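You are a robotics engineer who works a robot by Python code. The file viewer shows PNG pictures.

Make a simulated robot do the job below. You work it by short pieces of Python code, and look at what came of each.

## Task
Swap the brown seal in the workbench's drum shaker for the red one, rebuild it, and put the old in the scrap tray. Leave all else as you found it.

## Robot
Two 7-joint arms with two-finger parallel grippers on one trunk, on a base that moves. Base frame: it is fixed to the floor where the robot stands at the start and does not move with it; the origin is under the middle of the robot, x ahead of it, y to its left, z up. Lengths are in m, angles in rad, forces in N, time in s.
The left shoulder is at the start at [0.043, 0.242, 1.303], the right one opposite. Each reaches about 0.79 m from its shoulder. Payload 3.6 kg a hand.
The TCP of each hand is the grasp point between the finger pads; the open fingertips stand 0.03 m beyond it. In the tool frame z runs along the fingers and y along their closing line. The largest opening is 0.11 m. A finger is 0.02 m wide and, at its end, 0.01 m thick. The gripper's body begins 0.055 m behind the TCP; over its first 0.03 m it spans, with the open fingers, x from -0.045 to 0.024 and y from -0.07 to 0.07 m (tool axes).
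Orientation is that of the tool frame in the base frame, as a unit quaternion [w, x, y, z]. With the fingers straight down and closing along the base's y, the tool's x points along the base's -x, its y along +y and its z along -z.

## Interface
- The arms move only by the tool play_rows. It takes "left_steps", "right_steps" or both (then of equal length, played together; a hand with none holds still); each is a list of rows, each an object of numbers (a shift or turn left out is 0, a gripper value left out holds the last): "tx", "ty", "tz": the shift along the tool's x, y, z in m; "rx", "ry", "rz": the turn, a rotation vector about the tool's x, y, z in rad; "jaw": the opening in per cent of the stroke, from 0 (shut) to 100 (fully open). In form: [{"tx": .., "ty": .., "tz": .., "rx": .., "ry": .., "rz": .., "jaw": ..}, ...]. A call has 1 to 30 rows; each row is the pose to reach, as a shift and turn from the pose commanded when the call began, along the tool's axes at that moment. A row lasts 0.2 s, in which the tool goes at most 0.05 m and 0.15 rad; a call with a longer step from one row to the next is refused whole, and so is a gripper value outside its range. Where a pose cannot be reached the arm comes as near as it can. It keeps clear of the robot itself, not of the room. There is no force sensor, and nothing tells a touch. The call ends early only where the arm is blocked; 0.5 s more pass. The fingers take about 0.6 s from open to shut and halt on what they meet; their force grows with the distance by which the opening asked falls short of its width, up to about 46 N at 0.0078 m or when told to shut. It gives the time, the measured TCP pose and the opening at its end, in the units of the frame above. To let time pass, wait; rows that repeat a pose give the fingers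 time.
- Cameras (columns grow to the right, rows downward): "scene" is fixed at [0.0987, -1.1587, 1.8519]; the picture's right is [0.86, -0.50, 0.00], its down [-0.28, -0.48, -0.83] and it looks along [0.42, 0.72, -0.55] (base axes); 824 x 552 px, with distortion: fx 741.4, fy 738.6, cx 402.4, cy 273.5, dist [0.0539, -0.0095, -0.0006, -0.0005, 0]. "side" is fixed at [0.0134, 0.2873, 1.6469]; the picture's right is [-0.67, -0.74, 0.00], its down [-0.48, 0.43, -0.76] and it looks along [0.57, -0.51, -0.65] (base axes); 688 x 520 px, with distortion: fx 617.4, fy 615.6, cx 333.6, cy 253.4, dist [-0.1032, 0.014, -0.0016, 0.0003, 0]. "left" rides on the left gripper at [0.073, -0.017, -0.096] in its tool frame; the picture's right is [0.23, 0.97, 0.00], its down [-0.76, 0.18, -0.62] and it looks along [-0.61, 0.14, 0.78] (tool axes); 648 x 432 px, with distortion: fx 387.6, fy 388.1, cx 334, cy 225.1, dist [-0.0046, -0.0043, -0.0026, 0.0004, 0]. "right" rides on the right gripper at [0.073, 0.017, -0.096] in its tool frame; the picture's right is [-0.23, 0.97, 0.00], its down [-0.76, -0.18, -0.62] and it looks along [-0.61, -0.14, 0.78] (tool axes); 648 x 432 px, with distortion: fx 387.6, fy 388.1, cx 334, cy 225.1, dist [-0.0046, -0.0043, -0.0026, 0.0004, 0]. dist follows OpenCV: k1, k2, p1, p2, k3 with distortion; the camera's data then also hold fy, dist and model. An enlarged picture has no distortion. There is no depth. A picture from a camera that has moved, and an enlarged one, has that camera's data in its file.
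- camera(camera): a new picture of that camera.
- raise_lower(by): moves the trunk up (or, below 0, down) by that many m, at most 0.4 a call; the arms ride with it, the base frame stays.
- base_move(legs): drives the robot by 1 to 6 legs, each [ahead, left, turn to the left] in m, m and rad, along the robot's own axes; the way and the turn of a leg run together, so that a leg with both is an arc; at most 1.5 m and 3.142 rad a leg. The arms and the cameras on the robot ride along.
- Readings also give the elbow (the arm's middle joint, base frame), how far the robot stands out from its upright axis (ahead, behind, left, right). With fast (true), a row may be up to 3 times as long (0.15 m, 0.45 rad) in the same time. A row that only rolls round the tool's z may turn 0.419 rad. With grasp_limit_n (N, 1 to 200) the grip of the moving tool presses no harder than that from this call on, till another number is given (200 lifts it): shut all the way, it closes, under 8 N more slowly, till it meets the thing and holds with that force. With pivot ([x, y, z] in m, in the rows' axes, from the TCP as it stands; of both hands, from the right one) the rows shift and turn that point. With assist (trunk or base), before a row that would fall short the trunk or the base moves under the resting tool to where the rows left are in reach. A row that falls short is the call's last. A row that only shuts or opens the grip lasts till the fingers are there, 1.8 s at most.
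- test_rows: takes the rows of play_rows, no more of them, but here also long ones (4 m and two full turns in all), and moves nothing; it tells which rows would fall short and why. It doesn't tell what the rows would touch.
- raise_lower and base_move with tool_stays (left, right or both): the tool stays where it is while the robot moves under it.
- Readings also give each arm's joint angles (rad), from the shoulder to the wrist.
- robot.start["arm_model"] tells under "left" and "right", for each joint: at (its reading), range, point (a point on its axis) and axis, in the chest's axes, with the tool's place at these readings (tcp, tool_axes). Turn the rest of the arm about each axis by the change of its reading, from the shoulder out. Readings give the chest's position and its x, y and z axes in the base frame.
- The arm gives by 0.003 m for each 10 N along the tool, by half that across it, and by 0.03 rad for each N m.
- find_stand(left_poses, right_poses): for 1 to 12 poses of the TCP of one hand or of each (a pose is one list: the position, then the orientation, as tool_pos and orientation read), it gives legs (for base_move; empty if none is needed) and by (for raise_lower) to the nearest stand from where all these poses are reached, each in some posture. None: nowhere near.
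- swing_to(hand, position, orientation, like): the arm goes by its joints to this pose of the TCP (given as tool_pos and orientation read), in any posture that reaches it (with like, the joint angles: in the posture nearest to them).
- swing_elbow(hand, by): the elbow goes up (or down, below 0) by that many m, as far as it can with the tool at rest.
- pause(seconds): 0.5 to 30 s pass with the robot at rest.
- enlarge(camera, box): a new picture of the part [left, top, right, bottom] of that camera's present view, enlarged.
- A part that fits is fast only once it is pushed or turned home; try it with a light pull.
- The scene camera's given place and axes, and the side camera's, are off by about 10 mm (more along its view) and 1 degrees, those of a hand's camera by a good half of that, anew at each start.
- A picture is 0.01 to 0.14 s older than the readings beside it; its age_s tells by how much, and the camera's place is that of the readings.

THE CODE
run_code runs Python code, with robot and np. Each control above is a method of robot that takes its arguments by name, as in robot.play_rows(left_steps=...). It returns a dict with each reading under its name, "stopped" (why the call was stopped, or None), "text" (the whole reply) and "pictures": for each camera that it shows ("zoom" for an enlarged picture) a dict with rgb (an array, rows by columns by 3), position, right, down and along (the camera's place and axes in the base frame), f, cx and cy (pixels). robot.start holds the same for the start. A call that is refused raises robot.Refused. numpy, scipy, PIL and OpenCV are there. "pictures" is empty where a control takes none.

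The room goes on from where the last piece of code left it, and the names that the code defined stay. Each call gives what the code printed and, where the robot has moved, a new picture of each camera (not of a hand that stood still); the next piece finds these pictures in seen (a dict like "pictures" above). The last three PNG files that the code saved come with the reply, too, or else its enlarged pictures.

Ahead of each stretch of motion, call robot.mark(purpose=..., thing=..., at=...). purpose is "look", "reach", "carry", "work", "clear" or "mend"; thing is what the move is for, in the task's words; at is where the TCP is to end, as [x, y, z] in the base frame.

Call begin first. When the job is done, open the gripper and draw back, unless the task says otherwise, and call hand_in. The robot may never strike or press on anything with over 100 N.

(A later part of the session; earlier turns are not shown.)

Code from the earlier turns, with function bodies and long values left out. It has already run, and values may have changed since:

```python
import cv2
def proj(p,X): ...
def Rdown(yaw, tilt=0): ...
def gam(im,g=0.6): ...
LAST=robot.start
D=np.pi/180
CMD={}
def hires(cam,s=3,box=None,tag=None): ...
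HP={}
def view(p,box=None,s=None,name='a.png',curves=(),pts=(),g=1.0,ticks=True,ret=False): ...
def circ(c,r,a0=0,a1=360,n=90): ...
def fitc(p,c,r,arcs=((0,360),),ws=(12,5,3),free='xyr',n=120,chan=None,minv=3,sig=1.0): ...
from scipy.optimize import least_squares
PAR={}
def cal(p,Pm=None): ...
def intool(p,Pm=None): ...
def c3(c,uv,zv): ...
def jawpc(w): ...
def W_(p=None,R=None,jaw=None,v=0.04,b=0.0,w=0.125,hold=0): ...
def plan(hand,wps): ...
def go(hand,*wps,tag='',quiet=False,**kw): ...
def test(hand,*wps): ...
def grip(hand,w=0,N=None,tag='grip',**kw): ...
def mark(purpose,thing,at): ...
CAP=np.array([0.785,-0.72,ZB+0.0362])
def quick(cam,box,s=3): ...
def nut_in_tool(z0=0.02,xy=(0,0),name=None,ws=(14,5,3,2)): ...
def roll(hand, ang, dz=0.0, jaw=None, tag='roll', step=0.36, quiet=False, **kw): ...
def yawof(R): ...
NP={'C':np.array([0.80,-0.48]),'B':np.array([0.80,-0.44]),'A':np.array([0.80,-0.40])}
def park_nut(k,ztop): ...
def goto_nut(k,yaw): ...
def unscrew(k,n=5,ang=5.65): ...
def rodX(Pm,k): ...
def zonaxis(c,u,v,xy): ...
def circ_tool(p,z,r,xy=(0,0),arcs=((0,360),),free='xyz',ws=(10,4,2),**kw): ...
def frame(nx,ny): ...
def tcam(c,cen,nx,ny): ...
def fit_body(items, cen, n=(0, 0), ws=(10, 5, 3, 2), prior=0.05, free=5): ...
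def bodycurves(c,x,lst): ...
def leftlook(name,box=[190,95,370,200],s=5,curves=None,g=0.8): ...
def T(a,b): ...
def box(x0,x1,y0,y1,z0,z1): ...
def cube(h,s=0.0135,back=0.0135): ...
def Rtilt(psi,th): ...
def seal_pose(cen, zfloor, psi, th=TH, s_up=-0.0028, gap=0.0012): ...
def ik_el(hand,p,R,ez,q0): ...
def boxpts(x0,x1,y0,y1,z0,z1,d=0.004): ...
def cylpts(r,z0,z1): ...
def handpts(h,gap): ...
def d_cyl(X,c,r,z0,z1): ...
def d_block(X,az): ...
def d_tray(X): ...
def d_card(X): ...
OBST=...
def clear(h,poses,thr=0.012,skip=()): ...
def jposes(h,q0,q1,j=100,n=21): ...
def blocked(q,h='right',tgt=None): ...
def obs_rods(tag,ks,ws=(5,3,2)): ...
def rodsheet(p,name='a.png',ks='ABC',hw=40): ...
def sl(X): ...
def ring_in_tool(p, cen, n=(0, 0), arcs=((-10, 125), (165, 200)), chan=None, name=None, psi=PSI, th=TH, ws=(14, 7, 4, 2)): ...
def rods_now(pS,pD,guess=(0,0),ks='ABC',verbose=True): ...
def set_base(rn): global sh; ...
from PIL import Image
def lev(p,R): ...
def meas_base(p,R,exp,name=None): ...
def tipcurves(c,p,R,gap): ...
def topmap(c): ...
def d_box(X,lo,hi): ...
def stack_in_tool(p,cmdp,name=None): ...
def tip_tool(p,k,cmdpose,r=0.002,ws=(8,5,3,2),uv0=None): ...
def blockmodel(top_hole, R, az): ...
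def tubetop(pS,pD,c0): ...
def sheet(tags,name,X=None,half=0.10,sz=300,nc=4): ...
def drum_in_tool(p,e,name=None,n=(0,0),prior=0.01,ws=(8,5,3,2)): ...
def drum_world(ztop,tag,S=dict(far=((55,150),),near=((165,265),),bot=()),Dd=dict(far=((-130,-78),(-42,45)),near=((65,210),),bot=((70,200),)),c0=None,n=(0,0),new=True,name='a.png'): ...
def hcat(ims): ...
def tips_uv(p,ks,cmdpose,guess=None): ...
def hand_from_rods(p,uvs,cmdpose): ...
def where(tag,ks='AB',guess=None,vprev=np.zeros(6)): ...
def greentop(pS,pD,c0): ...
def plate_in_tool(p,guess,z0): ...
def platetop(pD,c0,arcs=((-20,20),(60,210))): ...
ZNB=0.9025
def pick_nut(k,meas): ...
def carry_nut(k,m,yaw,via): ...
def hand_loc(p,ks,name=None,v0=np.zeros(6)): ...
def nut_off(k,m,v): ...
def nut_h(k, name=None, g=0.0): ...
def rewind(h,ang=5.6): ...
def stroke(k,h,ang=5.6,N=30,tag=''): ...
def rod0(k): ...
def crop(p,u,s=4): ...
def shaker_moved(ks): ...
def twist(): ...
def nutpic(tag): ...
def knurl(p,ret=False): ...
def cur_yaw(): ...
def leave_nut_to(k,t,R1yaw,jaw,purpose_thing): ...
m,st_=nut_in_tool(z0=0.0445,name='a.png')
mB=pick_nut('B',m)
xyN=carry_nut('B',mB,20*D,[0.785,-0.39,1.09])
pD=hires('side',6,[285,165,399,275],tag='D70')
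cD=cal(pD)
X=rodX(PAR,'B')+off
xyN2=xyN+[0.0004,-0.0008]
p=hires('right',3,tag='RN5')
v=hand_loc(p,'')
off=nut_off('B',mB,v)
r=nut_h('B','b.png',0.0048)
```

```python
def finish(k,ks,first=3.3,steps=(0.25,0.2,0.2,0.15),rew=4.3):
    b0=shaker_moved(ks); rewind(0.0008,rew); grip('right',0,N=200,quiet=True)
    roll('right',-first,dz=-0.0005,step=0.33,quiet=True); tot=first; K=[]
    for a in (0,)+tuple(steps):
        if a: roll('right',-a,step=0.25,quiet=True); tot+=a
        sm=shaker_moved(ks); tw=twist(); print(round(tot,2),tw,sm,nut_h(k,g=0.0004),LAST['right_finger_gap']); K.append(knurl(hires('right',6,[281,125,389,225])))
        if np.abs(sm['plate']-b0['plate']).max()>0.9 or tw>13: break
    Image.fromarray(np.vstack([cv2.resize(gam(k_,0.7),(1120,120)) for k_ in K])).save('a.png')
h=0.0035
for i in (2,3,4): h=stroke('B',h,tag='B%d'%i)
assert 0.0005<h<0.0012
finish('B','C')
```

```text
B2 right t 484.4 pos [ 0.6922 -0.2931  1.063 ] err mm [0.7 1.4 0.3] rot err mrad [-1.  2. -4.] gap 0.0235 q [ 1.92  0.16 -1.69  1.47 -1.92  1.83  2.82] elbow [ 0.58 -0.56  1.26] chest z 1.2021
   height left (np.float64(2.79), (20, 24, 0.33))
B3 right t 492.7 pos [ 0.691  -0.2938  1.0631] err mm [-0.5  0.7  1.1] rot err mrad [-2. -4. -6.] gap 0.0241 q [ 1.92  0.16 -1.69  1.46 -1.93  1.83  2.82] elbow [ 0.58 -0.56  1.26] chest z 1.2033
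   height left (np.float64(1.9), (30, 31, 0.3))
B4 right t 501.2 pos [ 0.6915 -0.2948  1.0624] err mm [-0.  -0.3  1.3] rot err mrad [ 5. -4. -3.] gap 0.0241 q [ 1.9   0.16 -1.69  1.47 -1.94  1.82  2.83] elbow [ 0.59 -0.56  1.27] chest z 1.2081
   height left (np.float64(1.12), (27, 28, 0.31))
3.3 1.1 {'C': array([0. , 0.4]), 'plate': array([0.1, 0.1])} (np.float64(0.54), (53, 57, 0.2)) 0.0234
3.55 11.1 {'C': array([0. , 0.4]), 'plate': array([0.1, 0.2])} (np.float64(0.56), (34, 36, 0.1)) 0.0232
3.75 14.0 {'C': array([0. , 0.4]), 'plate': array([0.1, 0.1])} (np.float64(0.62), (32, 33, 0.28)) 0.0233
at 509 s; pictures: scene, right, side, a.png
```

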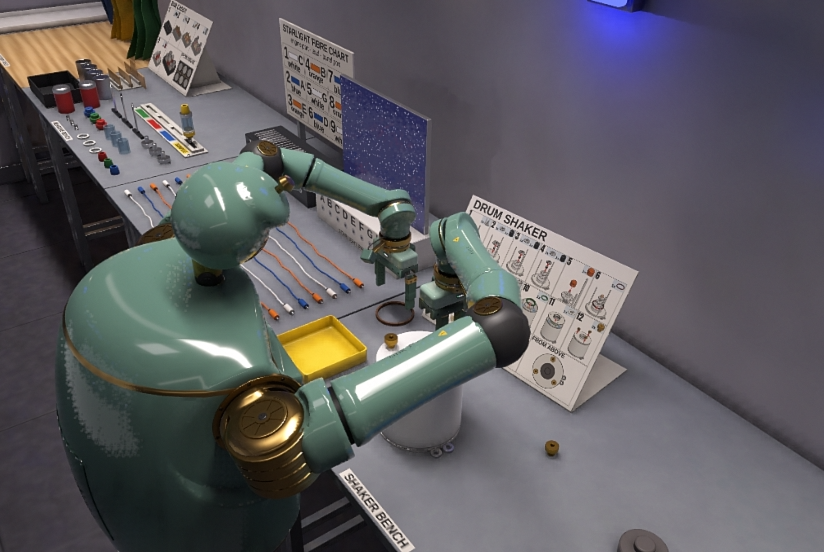

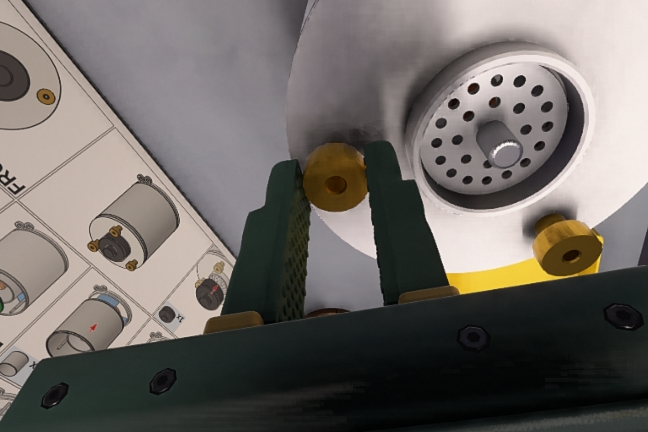

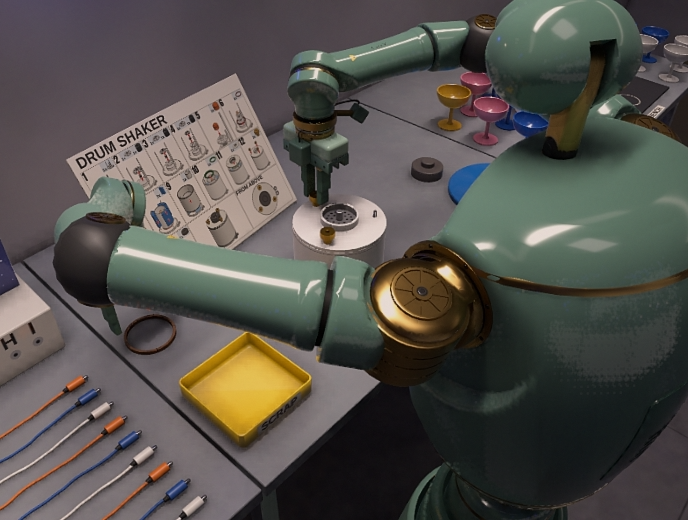

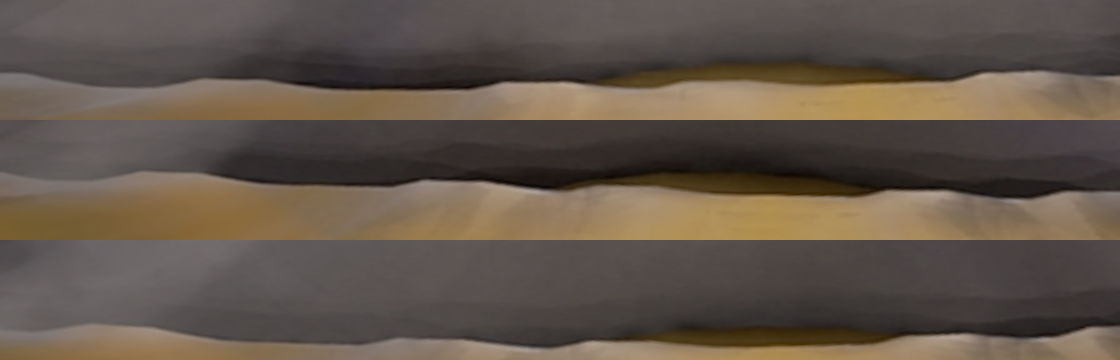

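```python
leave_nut_to('B',np.r_[NP['C']+[-0.0008,-0.0003],ZNB+0.024],-90*D,0.036,'brass nut')
m,st_=nut_in_tool(z0=0.0445,name='a.png'); print(m,st_)
print('A',nut_h('A',None,0.0004),'B',nut_h('B','b.png',0.0004), shaker_moved('C'))
```

```text
{}
pre right t 515.3 pos [ 0.7992 -0.4804  0.9271] err mm [ 0.  -0.1  0.6] rot err mrad [-3.  3. -0.] gap 0.0356 q [ 1.77  0.39 -2.02  1.16 -1.75  1.44 -1.27] elbow [ 0.57 -0.63  1.21] chest z 1.2076
[ 0.4  1.7 45.2] (120, 120, 0.19)
A (np.float64(0.47), (25, 43, 0.66)) B (np.float64(0.49), (75, 75, 0.23)) {'C': array([0. , 0.4]), 'plate': array([0.1, 0.2])}
at 515 s; pictures: scene, right, side, a.png, b.png
```

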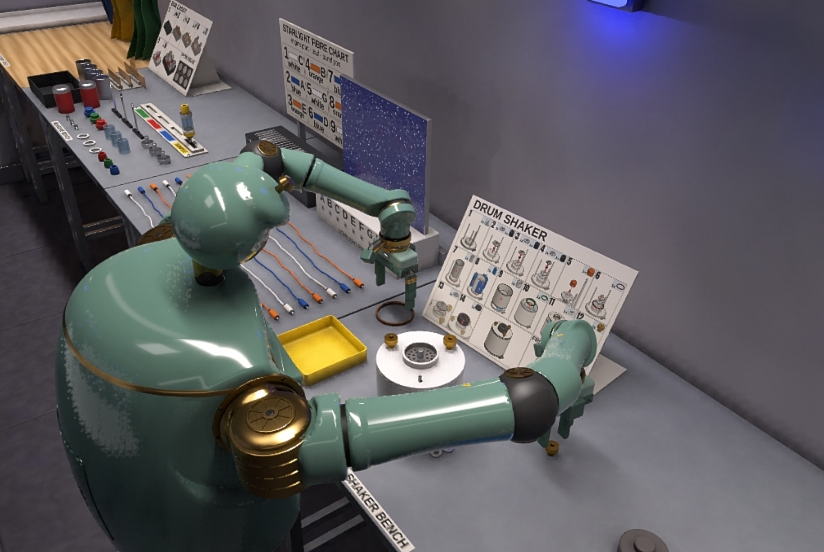

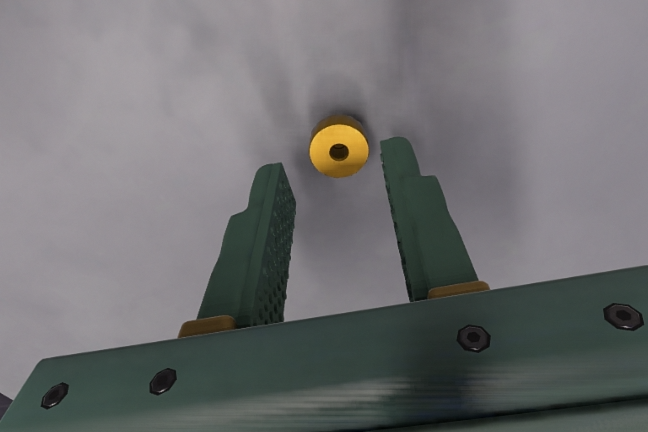

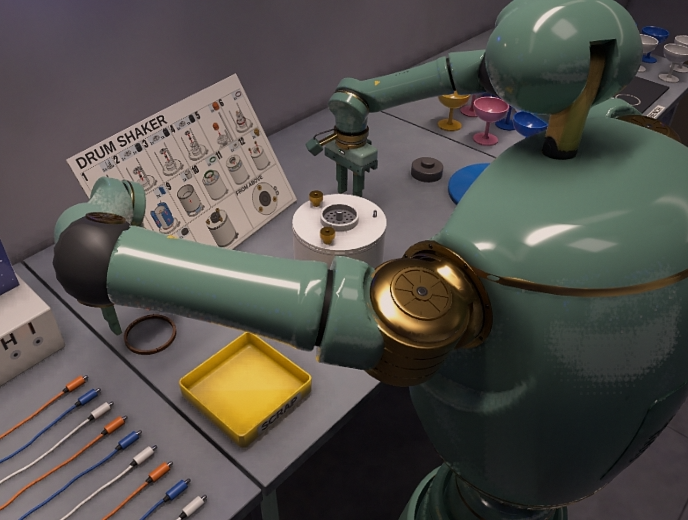

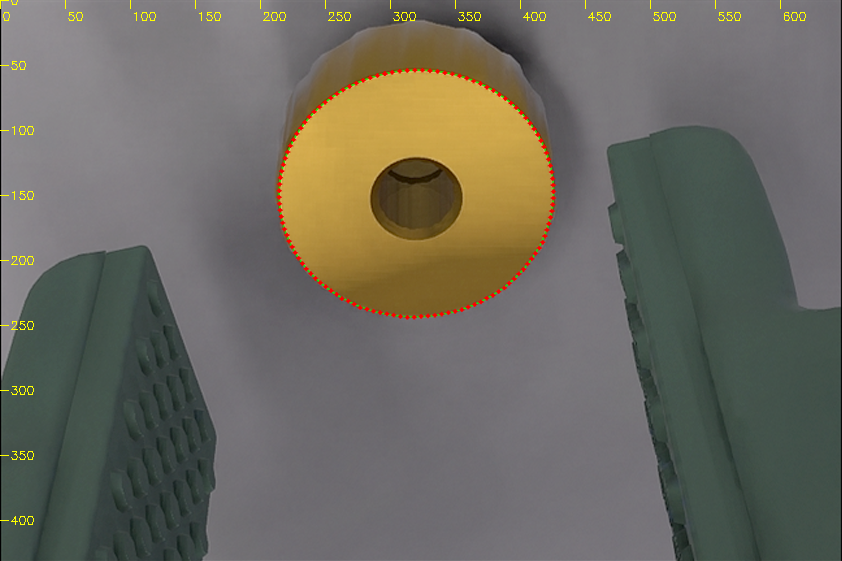

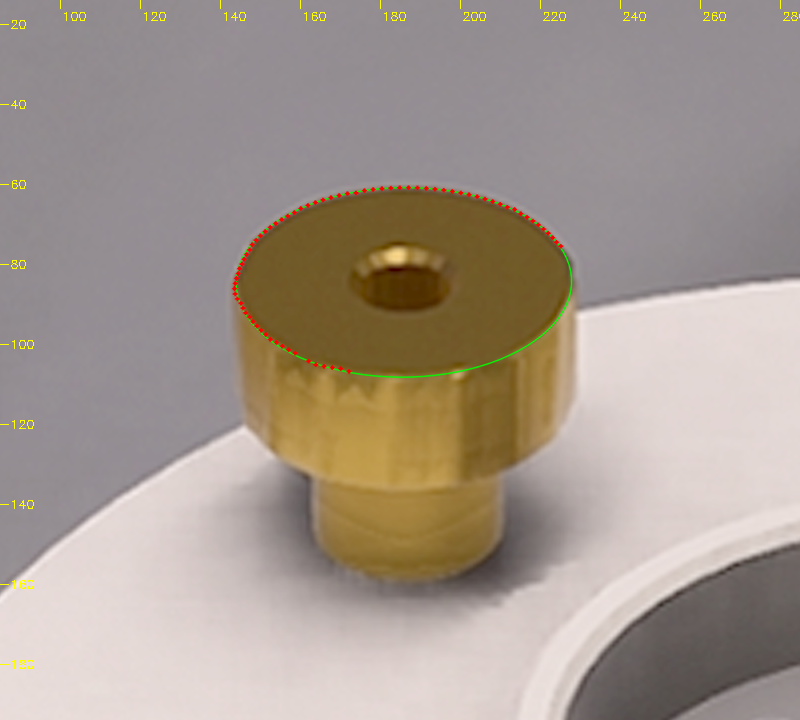

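```python
pS=hires('scene',6,[352,320,489,420],tag='S71'); pD=hires('side',6,[285,180,399,266],tag='D71'); rn=rods_now(pS,pD,ks='C')
def nut3(k,pS,pD,X0=None):
    X0=np.r_[rodX(PAR,k)[:2],1.0398] if X0 is None else X0; obs=[]
    for pp,arcs in((pS,[(-30,150)]),(pD,[(-130,50)])):
        c=cal(pp); x,uv,st_=fitc(c,X0,0.0121,arcs=arcs,ws=(6,4,2),free='xy'); obs.append((c,proj(c,x[:3])[0]))
    s=least_squares(lambda X:np.concatenate([proj(c,X)[0]-uv for c,uv in obs]),X0,x_scale=1e-3); return ((s.x-np.r_[X0[:2],1.0394])*1e3).round(2),np.abs(s.fun).max().round(2)
for k in 'AB': print(k,nut3(k,pS,pD))
print([(t,h['cam'],h['rgb'].shape[:2]) for t,h in HP.items() if h['cam'] in('scene','side') and not h.get('state')])
mC=pick_nut('C',m)
if not(abs(mC[0])<0.0012 and 0.0185<mC[2]<0.0235): raise RuntimeError('check nut')
xyN=carry_nut('C',mC,35*D,[0.745,-0.44,1.095])
p=hires('right',3,tag='RN6'); v=hand_loc(p,'','b.png'); off=nut_off('C',mC,v)
pD=hires('side',6,[285,165,399,275],tag='D72'); cD=cal(pD); X=rodX(PAR,'C')+off
view(pD,[450,170,630,350],name='c.png',g=0.6,curves=[proj(cD,circ(X,0.007)),proj(cD,circ(X+[0,0,0.011],0.0121)),proj(cD,circ(X+[0,0,0.022],0.0121))])
```

```text
C [array([-0.1,  0.6]), array([-0. ,  0.4])]
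A (array([0.81, 0.41, 0.34]), np.float64(0.03))
B (array([ 0.27, -0.32,  0.22]), np.float64(0.12))
[('S0', 'scene', (1104, 1648)), ('D0', 'side', (1040, 1376)), ('Sz', 'scene', (549, 824)), ('Dz', 'side', (516, 688))]
atNutC right t 516.7 pos [ 0.8007 -0.4798  0.9022] err mm [0.1 0.2 0.6] rot err mrad [-3.  6. -1.] gap 0.0332 q [ 1.71  0.36 -2.02  1.11 -1.75  1.4  -1.28] elbow [ 0.57 -0.63  1.2 ] chest z 1.2076
grip right t 517.5 pos [ 0.8008 -0.48    0.9026] err mm [ 0.2 -0.   1. ] rot err mrad [ 4.  4. -3.] gap 0.0236 q [ 1.71  0.37 -2.01  1.1  -1.75  1.4  -1.28] elbow [ 0.57 -0.63  1.2 ] chest z 1.2077
nut in tool [ 0.1 -0.1 20.6] (89, 92, 0.33)
{}
overRodC right t 522.0 pos [ 0.5979 -0.3457  1.0779] err mm [0.2 0.4 1.3] rot err mrad [ 0.  0. -2.] gap 0.0236 q [ 2.16  0.36 -1.86  1.97 -1.67  1.56 -2.71] elbow [ 0.55 -0.62  1.33] chest z 1.2076
hand err [ 0.2  -0.36  1.11  2.84  1.88 -0.01] [] 88
nut bottom - rod tip [-0.28 -0.24  4.71]
at 522 s; pictures: scene, right, side, a.png, b.png, c.png
```

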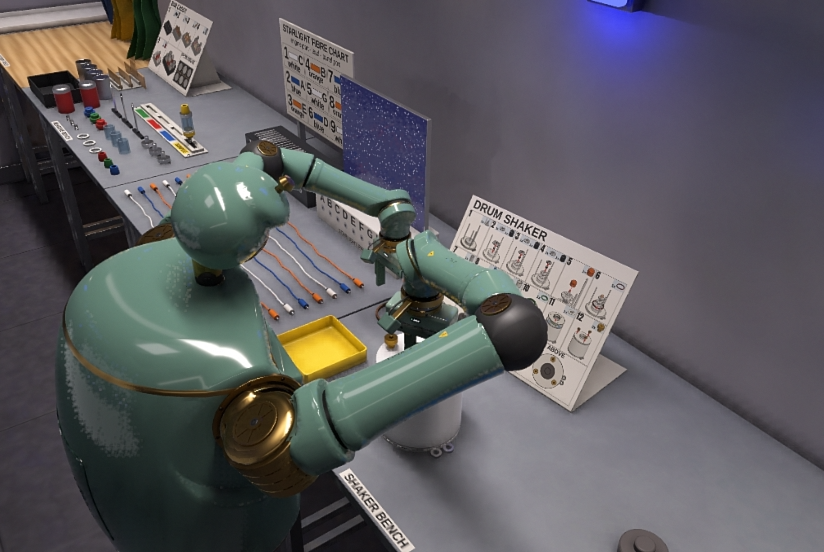

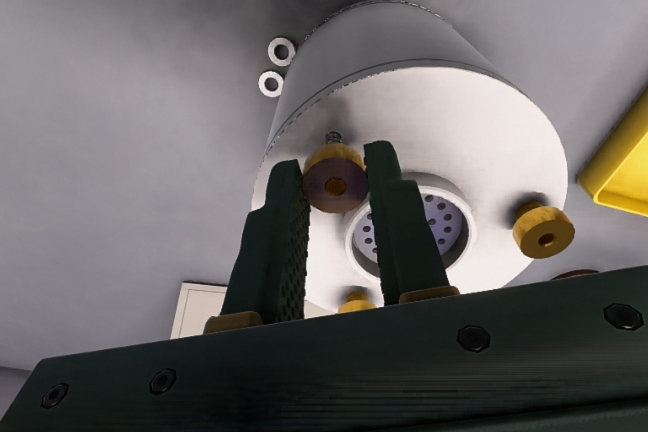

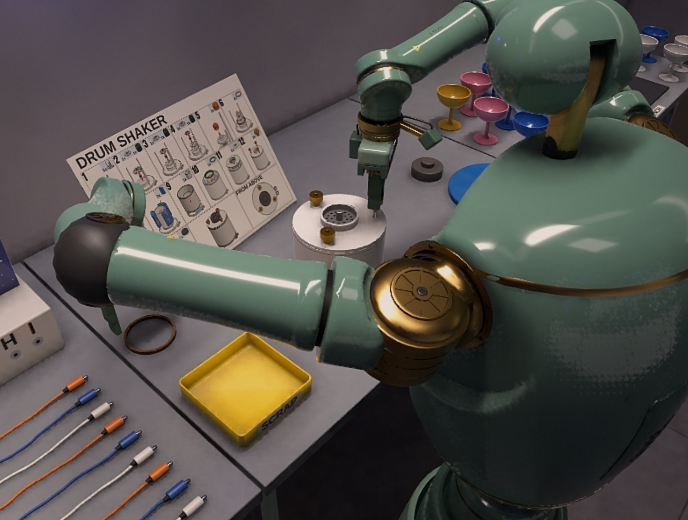

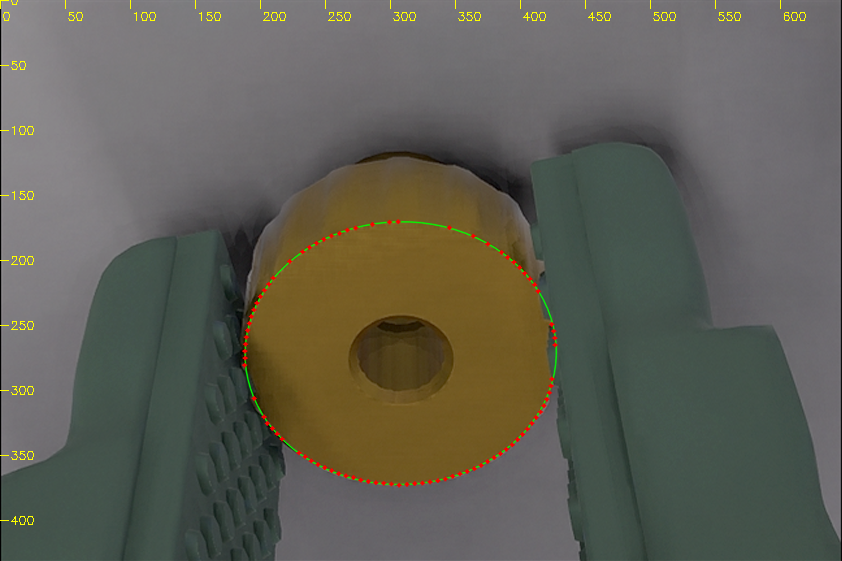

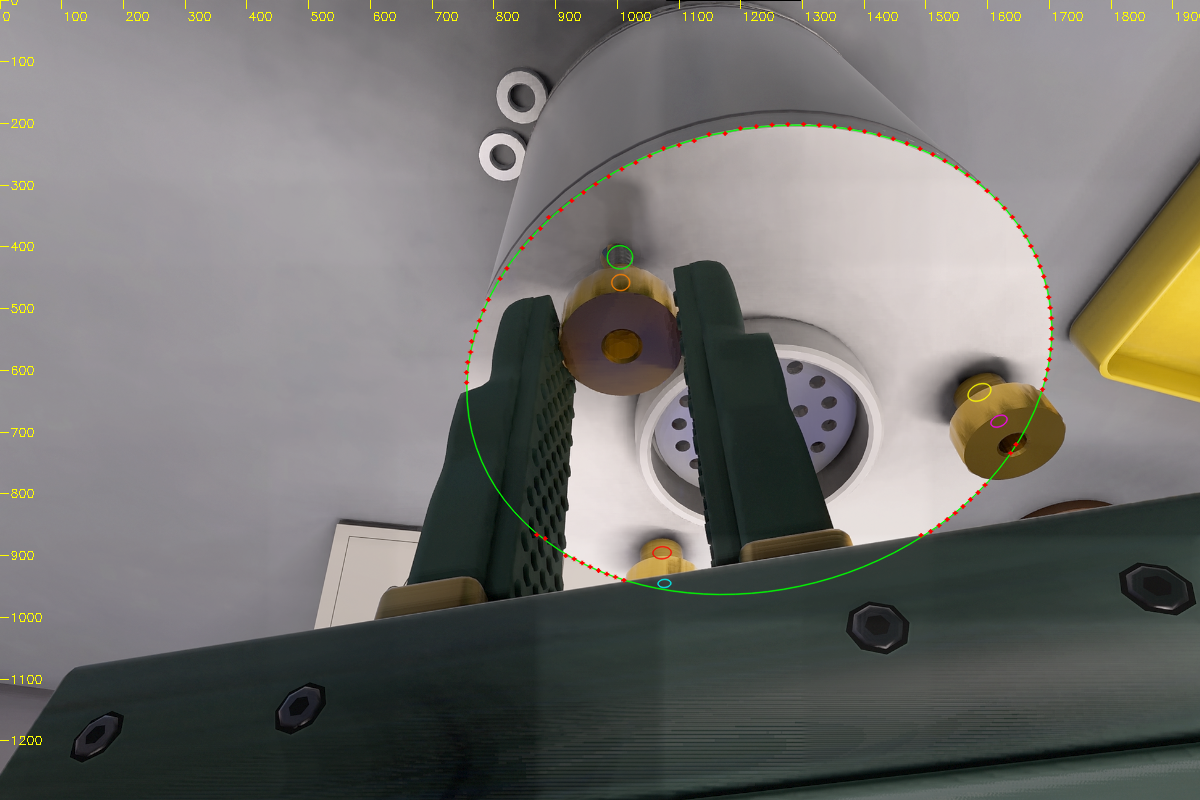

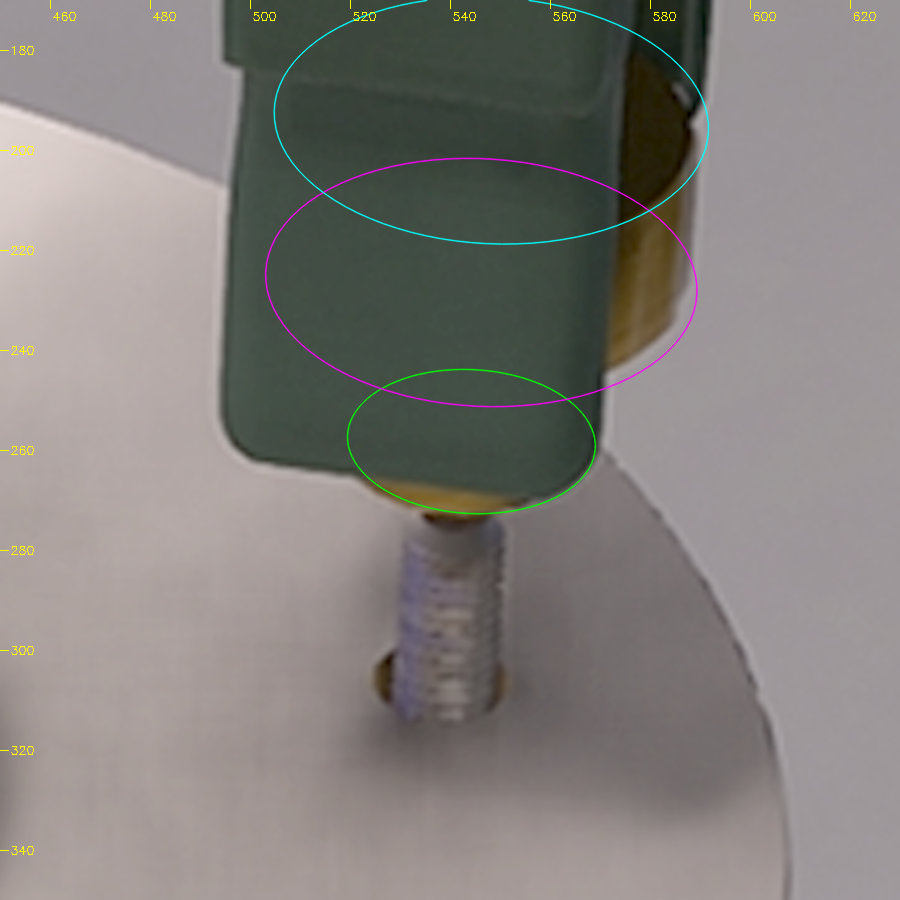

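```python
xyN2=xyN+[0.0001,0.0003]
mark('work','brass nut',np.r_[xyN2,1.0615])
go('right',W_(np.r_[xyN2,1.0427+mC[2]],v=0.003),tag='nutOnC')
p=hires('right',3,tag='RN7'); v=hand_loc(p,''); off=nut_off('C',mC,v); r=nut_h('C','b.png',0.0046); print(r)
if -0.0092<off[2]<-0.006 and np.abs(off[:2]).max()<0.0015:
    roll('right',-5.6,dz=-0.0005,step=0.4,tag='C1'); print(nut_h('C','c.png',0.0035),shaker_moved(''))
```

```text
nutOnC right t 523.4 pos [ 0.5986 -0.3468  1.0648] err mm [ 0.8 -1.   1.5] rot err mrad [ 0.  0. -3.] gap 0.0236 q [ 2.14  0.35 -1.87  1.98 -1.69  1.54 -2.69] elbow [ 0.55 -0.62  1.33] chest z 1.2077
hand err [ 0.09 -0.13  0.78  0.63  0.98 -0.  ] [] 68
nut bottom - rod tip [-0.25  0.2  -8.92]
(np.float64(6.93), (1, 1, 0.0))
C1 right t 527.0 pos [ 0.5983 -0.3459  1.0641] err mm [ 0.5 -0.1  1.3] rot err mrad [-2.  3.  0.] gap 0.0236 q [ 1.88  0.39 -1.57  1.98 -2.01  1.91  2.81] elbow [ 0.57 -0.63  1.25] chest z 1.2002
(np.float64(3.32), (28, 31, 0.21)) {'plate': array([0.1, 0.2])}
at 527 s; pictures: scene, right, side, b.png, c.png
```

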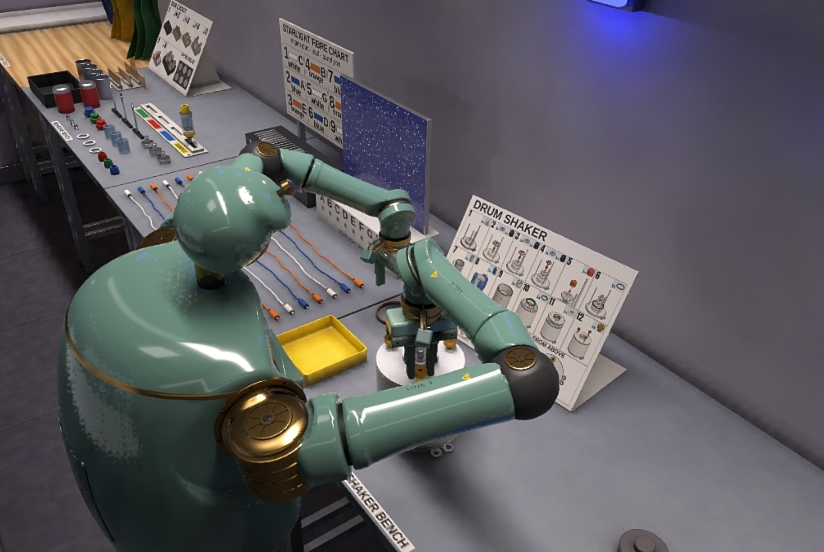

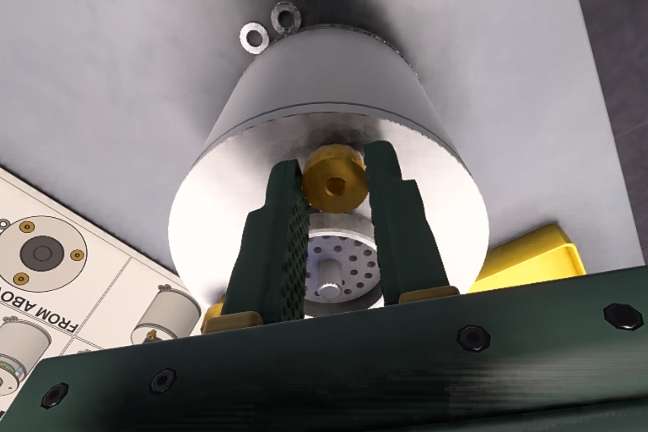

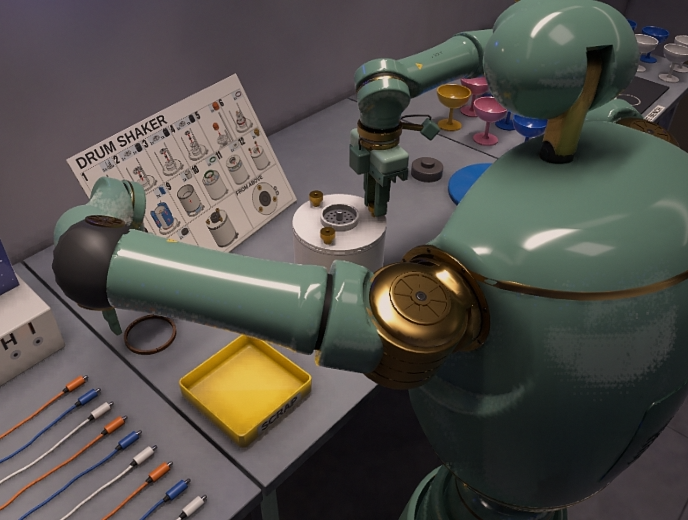

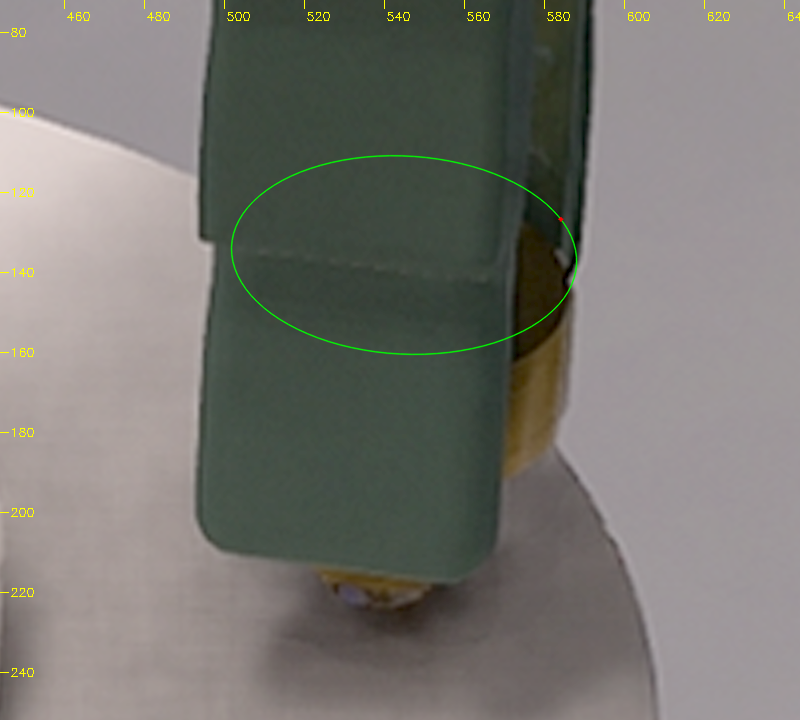

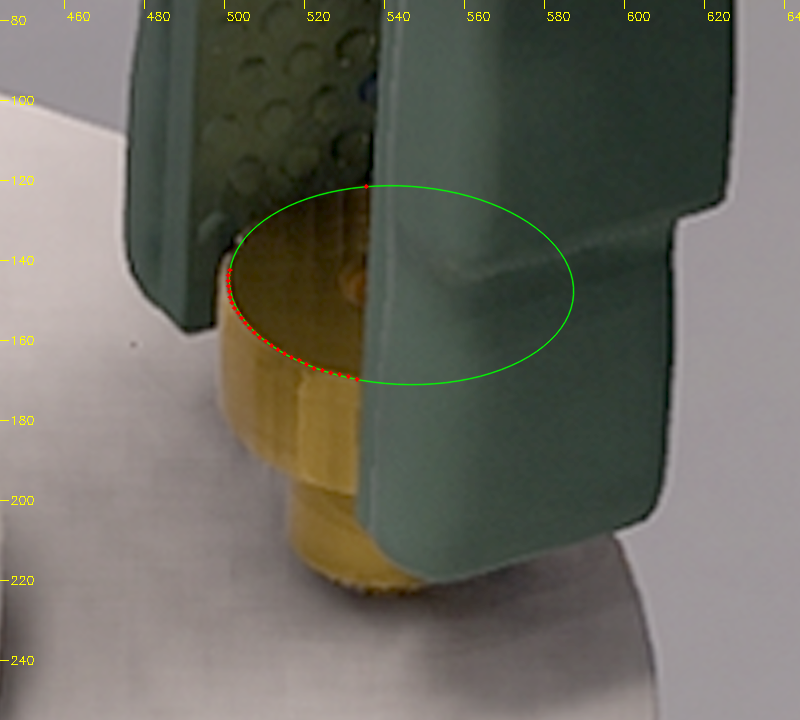

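```python
h=0.0034
for i in (2,3,4): h=stroke('C',h,tag='C%d'%i)
assert 0.0003<h<0.0012
finish('C','',first=3.45,steps=(0.25,0.2,0.2,0.15))
```

```text
C2 right t 535.2 pos [ 0.5988 -0.3459  1.0637] err mm [ 1.  -0.1  1.1] rot err mrad [-4.  2.  0.] gap 0.0236 q [ 1.86  0.39 -1.57  1.97 -2.03  1.92  2.81] elbow [ 0.57 -0.64  1.25] chest z 1.204
   height left (np.float64(2.44), (25, 25, 0.25))
C3 right t 543.6 pos [ 0.5987 -0.345   1.0625] err mm [0.9 0.8 0.9] rot err mrad [ 2.  4. -4.] gap 0.0239 q [ 1.87  0.39 -1.58  1.98 -2.01  1.89  2.82] elbow [ 0.57 -0.63  1.25] chest z 1.2025
   height left (np.float64(1.58), (25, 27, 0.26))
C4 right t 552.1 pos [ 0.5973 -0.3462  1.0627] err mm [-0.5 -0.4  1.8] rot err mrad [ 0.  0. -1.] gap 0.0235 q [ 1.88  0.39 -1.58  1.98 -2.01  1.89  2.82] elbow [ 0.57 -0.63  1.25] chest z 1.2036
   height left (np.float64(0.79), (26, 31, 0.21))
3.45 4.9 {'plate': array([0. , 0.1])} (np.float64(0.23), (69, 71, 0.34)) 0.023
3.7 12.2 {'plate': array([0. , 0.1])} (np.float64(0.25), (65, 65, 0.42)) 0.0233
3.9 8.4 {'plate': array([0. , 0.1])} (np.float64(0.26), (51, 53, 0.38)) 0.0237
4.1 3.2 {'plate': array([0. , 0.1])} (np.float64(0.23), (33, 34, 0.32)) 0.0236
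4.25 8.6 {'plate': array([0. , 0.1])} (np.float64(0.24), (29, 31, 0.34)) 0.0231
at 562 s; pictures: scene, right, side, a.png
```

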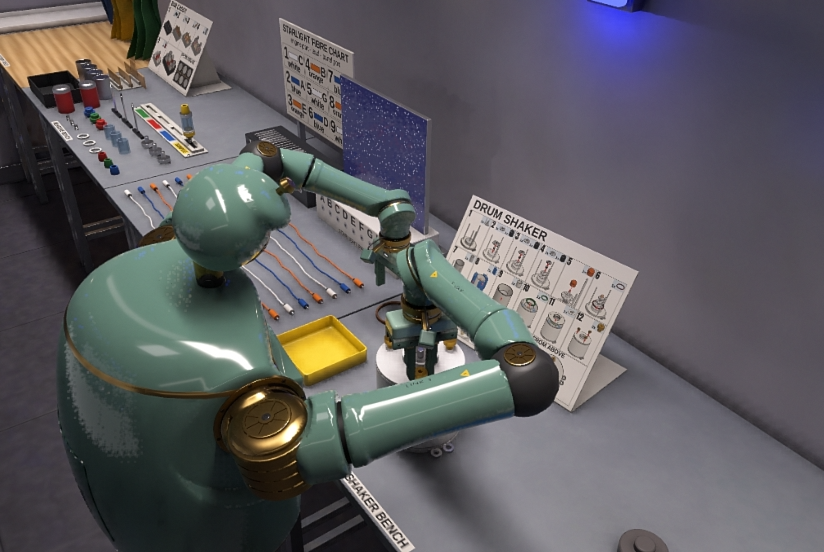

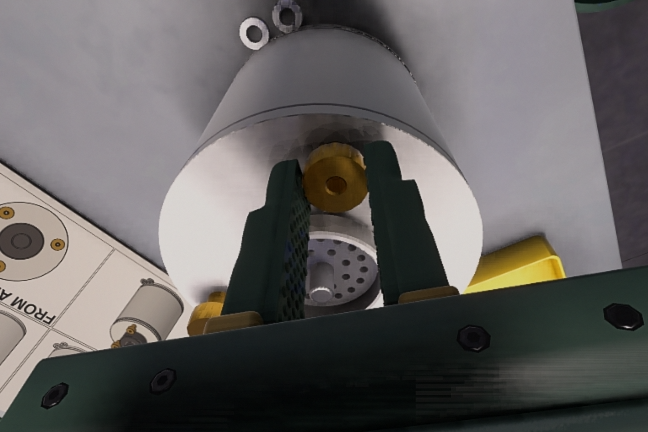

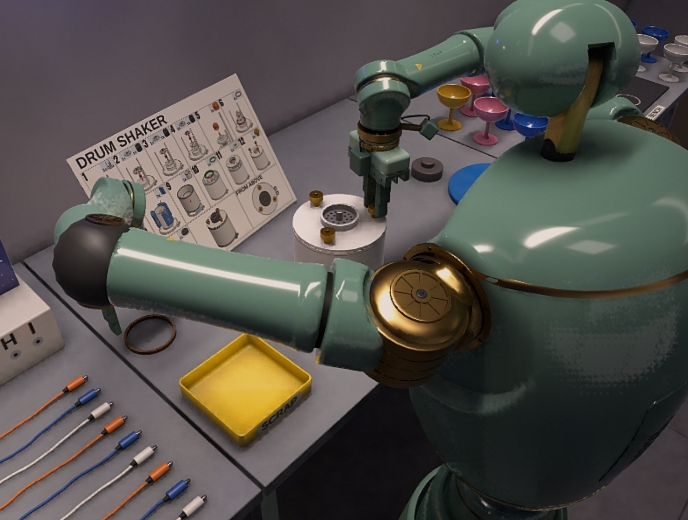

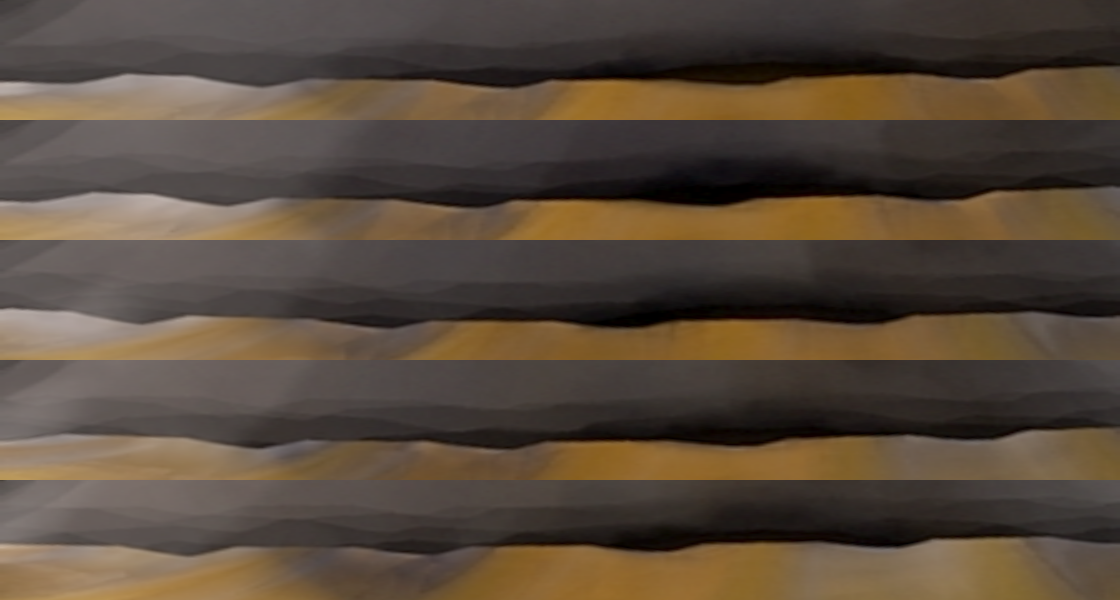

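```python
YC=PAR['bolt'][1]-240*D; RC2=Rdown(YC); P,R=CMD['right']; y0=cur_yaw(); print(y0/D)
OBST['nutC']=lambda X:d_cyl(X,rodX(PAR,'C')[:2],0.0121,1.018,1.040)
wps=[W_(np.r_[P[:2],1.10],v=0.018,b=0.014),W_([0.74,-0.60,1.075],Rdown((y0+YC)/2),jawpc(0.08),v=0.04,b=0.06),W_(CAP+[0,0,0.09],RC2,jawpc(0.092),v=0.04,b=0.03),W_(CAP+[0,0,0.036],v=0.025)]
test('right',*wps,W_(CAP))
mark('clear','brass nut',P+[0,0,0.035]); grip('right',0.032,quiet=True)
clear('right',plan('right',wps)[2:],0.012)
mark('reach','black cap',CAP); go('right',*wps,tag='preCap')
p=hires('right',3,tag='RC1'); ct=intool(p); e=RC2.T@(np.r_[CAP[:2],CAP[2]-0.013]-CMD['right'][0])
xc,uv,st_=fitc(ct,e,0.0368,ws=(12,6,3,2),free='xy',arcs=((100,260),)); print(xc,st_,e)
view(p,[400,0,1600,1000],name='a.png',g=0.6,curves=[proj(ct,circ(xc[:3],0.0368))],pts=[uv])
pS=hires('scene',6,[352,320,489,420],tag='S73'); pD=hires('side',6,[285,180,399,266],tag='D73')
for k in 'ABC':
    print(k,'now',nut3(k,pS,pD),end=' ')
    try: print('found',nut3(k,HP['Sz'],HP['Dz'],np.r_[rod0(k),1.0398]))
    except Exception as e_: print(e_)
view(pD,name='b.png')
print([(t,round(h['state']['t']),np.round(h['cmd']['right'][0],3)) for t,h in HP.items() if h['cam']=='right' and h.get('state') and h['state']['t']<40])
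```

```text
-282.99157629760685
every row is in reach
{}
preCap right t 566.4 pos [ 0.7865 -0.7198  0.9328] err mm [1.5 0.2 0.6] rot err mrad [ 6. -1.  2.] gap 0.0912 q [ 1.7   0.83 -1.86  1.07 -1.88  1.56  0.81] elbow [ 0.51 -0.75  1.19] chest z 1.2047
[-0.0019  0.0011  0.049   0.0368] (47, 49, 0.51) [0.    0.    0.049]
A now (array([0.52, 0.25, 0.33]), np.float64(0.02)) found (array([0.24, 0.  , 0.34]), np.float64(0.04))
B now (array([ 0.14, -0.2 ,  0.22]), np.float64(0.12)) found (array([-0.05, -0.09,  0.26]), np.float64(0.01))
C now (array([-0.11,  0.34,  0.43]), np.float64(0.11)) found (array([-0.01,  0.32,  0.52]), np.float64(0.0))
Traceback (most recent call last):
  File "code166", line 17, in <module>
    print([(t,round(h['state']['t']),np.round(h['cmd']['right'][0],3)) for t,h in HP.items() if h['cam']=='right' and h.get('state') and h['state']['t']<40])
                                              ~~~~~~~~^^^^^^^^^
KeyError: 'right'
at 566 s; pictures: scene, right, side, a.png, b.png
```

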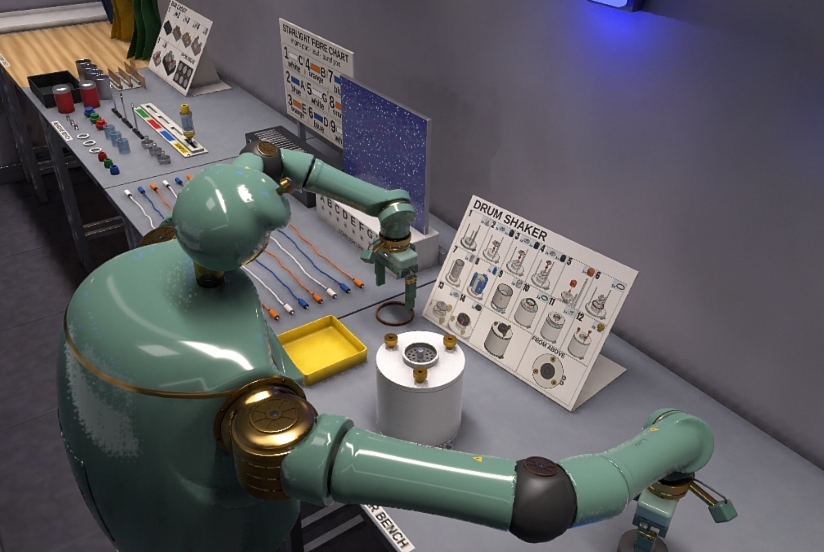

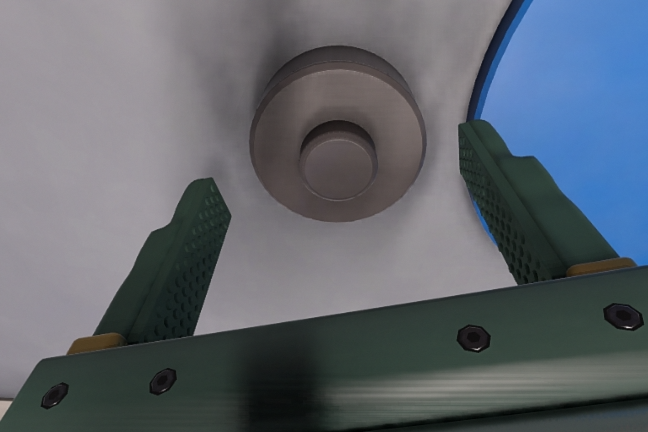

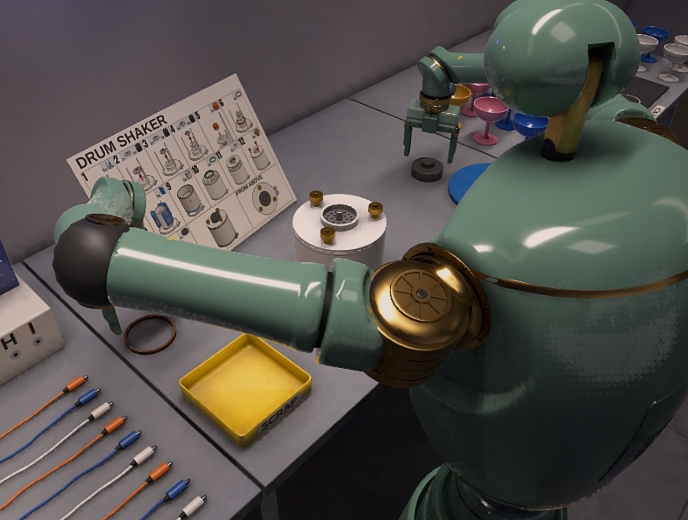

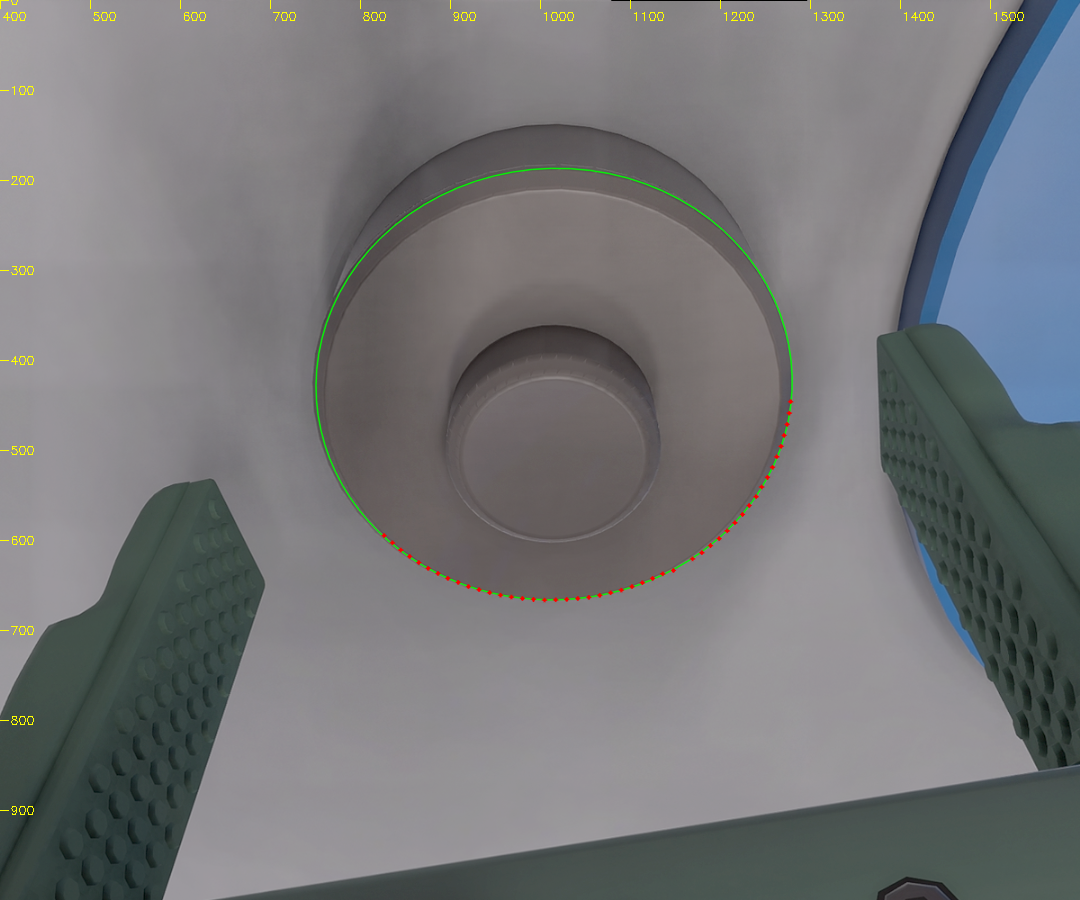

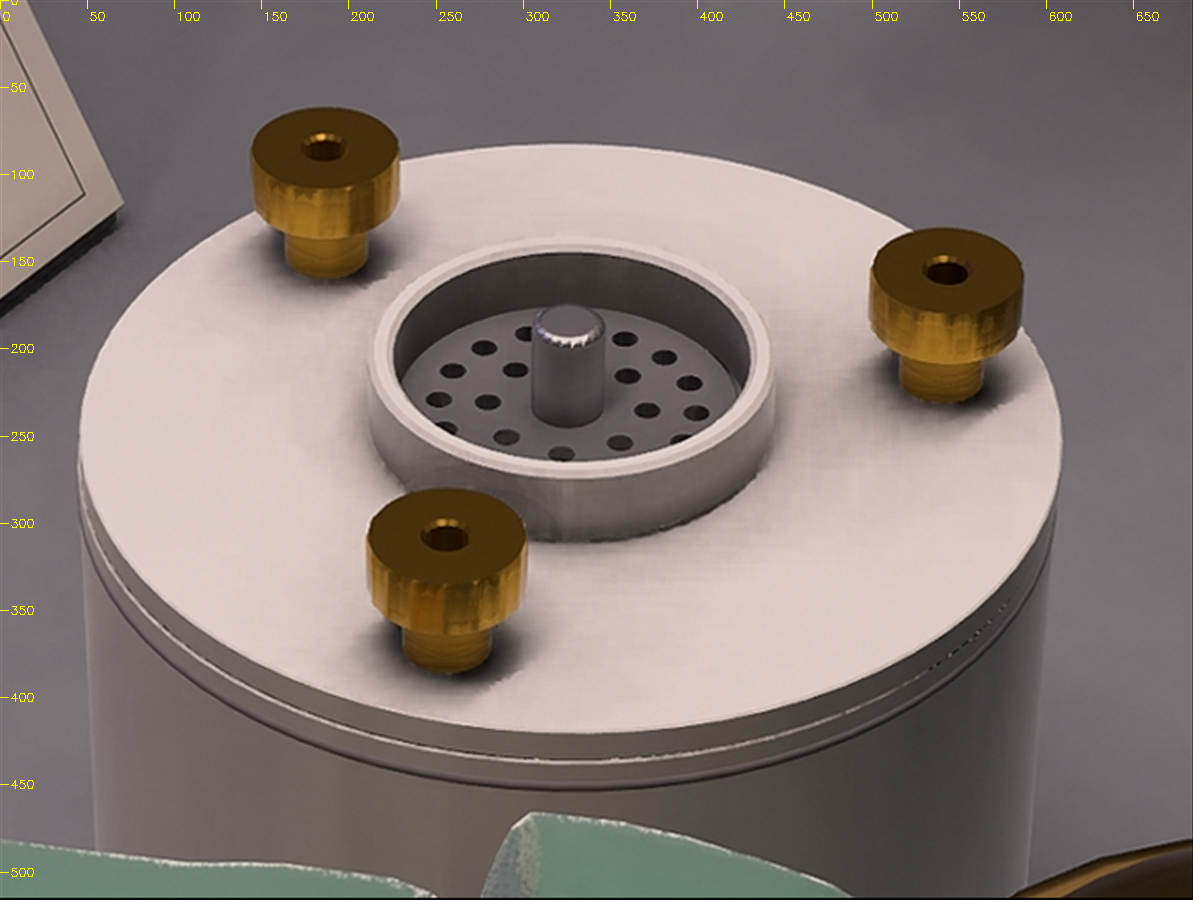

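```python
c0,r0=c3(ct,[(1015,210),(761,440),(1266,430),(1010,663)],0.049); print(c0,r0)
xc,uv,st_=fitc(ct,c0,r0,ws=(4,3,2),free='xyr',arcs=((-110,110),)); print(xc,st_); RCT=xc[3]
C2=CAP+RC2@np.r_[xc[:2],0]*0.85
go('right',W_(C2,jaw=jawpc(0.085),v=0.012),tag='atCap')
grip('right',0,N=40)
p=hires('right',3,tag='RC2'); ct=intool(p)
xc,uv,st_=fitc(ct,[0,0,0.0135],RCT,ws=(8,4,3,2),free='xyz',arcs=((-70,70),(120,240))); print(xc,st_)
xk,uv2,st_=fitc(ct,[0,0,xc[2]-0.013],0.0129,ws=(8,4,3,2),free='xyr'); print('knob',xk,st_)
view(p,[400,0,1600,1000],name='a.png',g=0.6,curves=[proj(ct,circ(xc[:3],RCT)),proj(ct,circ(xk[:3],xk[3])),proj(ct,circ(xc[:3]+[0,0,0.0232],0.0373))],pts=[uv,uv2])
```

```text
[-0.0029  0.0006  0.049 ] 0.035210515531079276
[-0.0031  0.0006  0.049   0.0353] (59, 60, 0.22)
atCap right t 567.8 pos [ 0.7844 -0.7171  0.8956] err mm [ 1.1  0.9 -0.6] rot err mrad [1. 2. 2.] gap 0.0857 q [ 1.62  0.81 -1.85  1.03 -1.87  1.48  0.84] elbow [ 0.51 -0.75  1.17] chest z 1.2047
grip right t 568.9 pos [ 0.7846 -0.7172  0.8959] err mm [ 1.3  0.8 -0.3] rot err mrad [4. 2. 2.] gap 0.0738 q [ 1.62  0.81 -1.85  1.03 -1.87  1.49  0.83] elbow [ 0.51 -0.75  1.17] chest z 1.2046
[ 0.0008 -0.0001  0.0127  0.0353] (64, 67, 0.41)
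knob [ 0.0018  0.0001 -0.0003  0.014 ] (54, 54, 0.36)
at 569 s; pictures: scene, right, side, a.png
```

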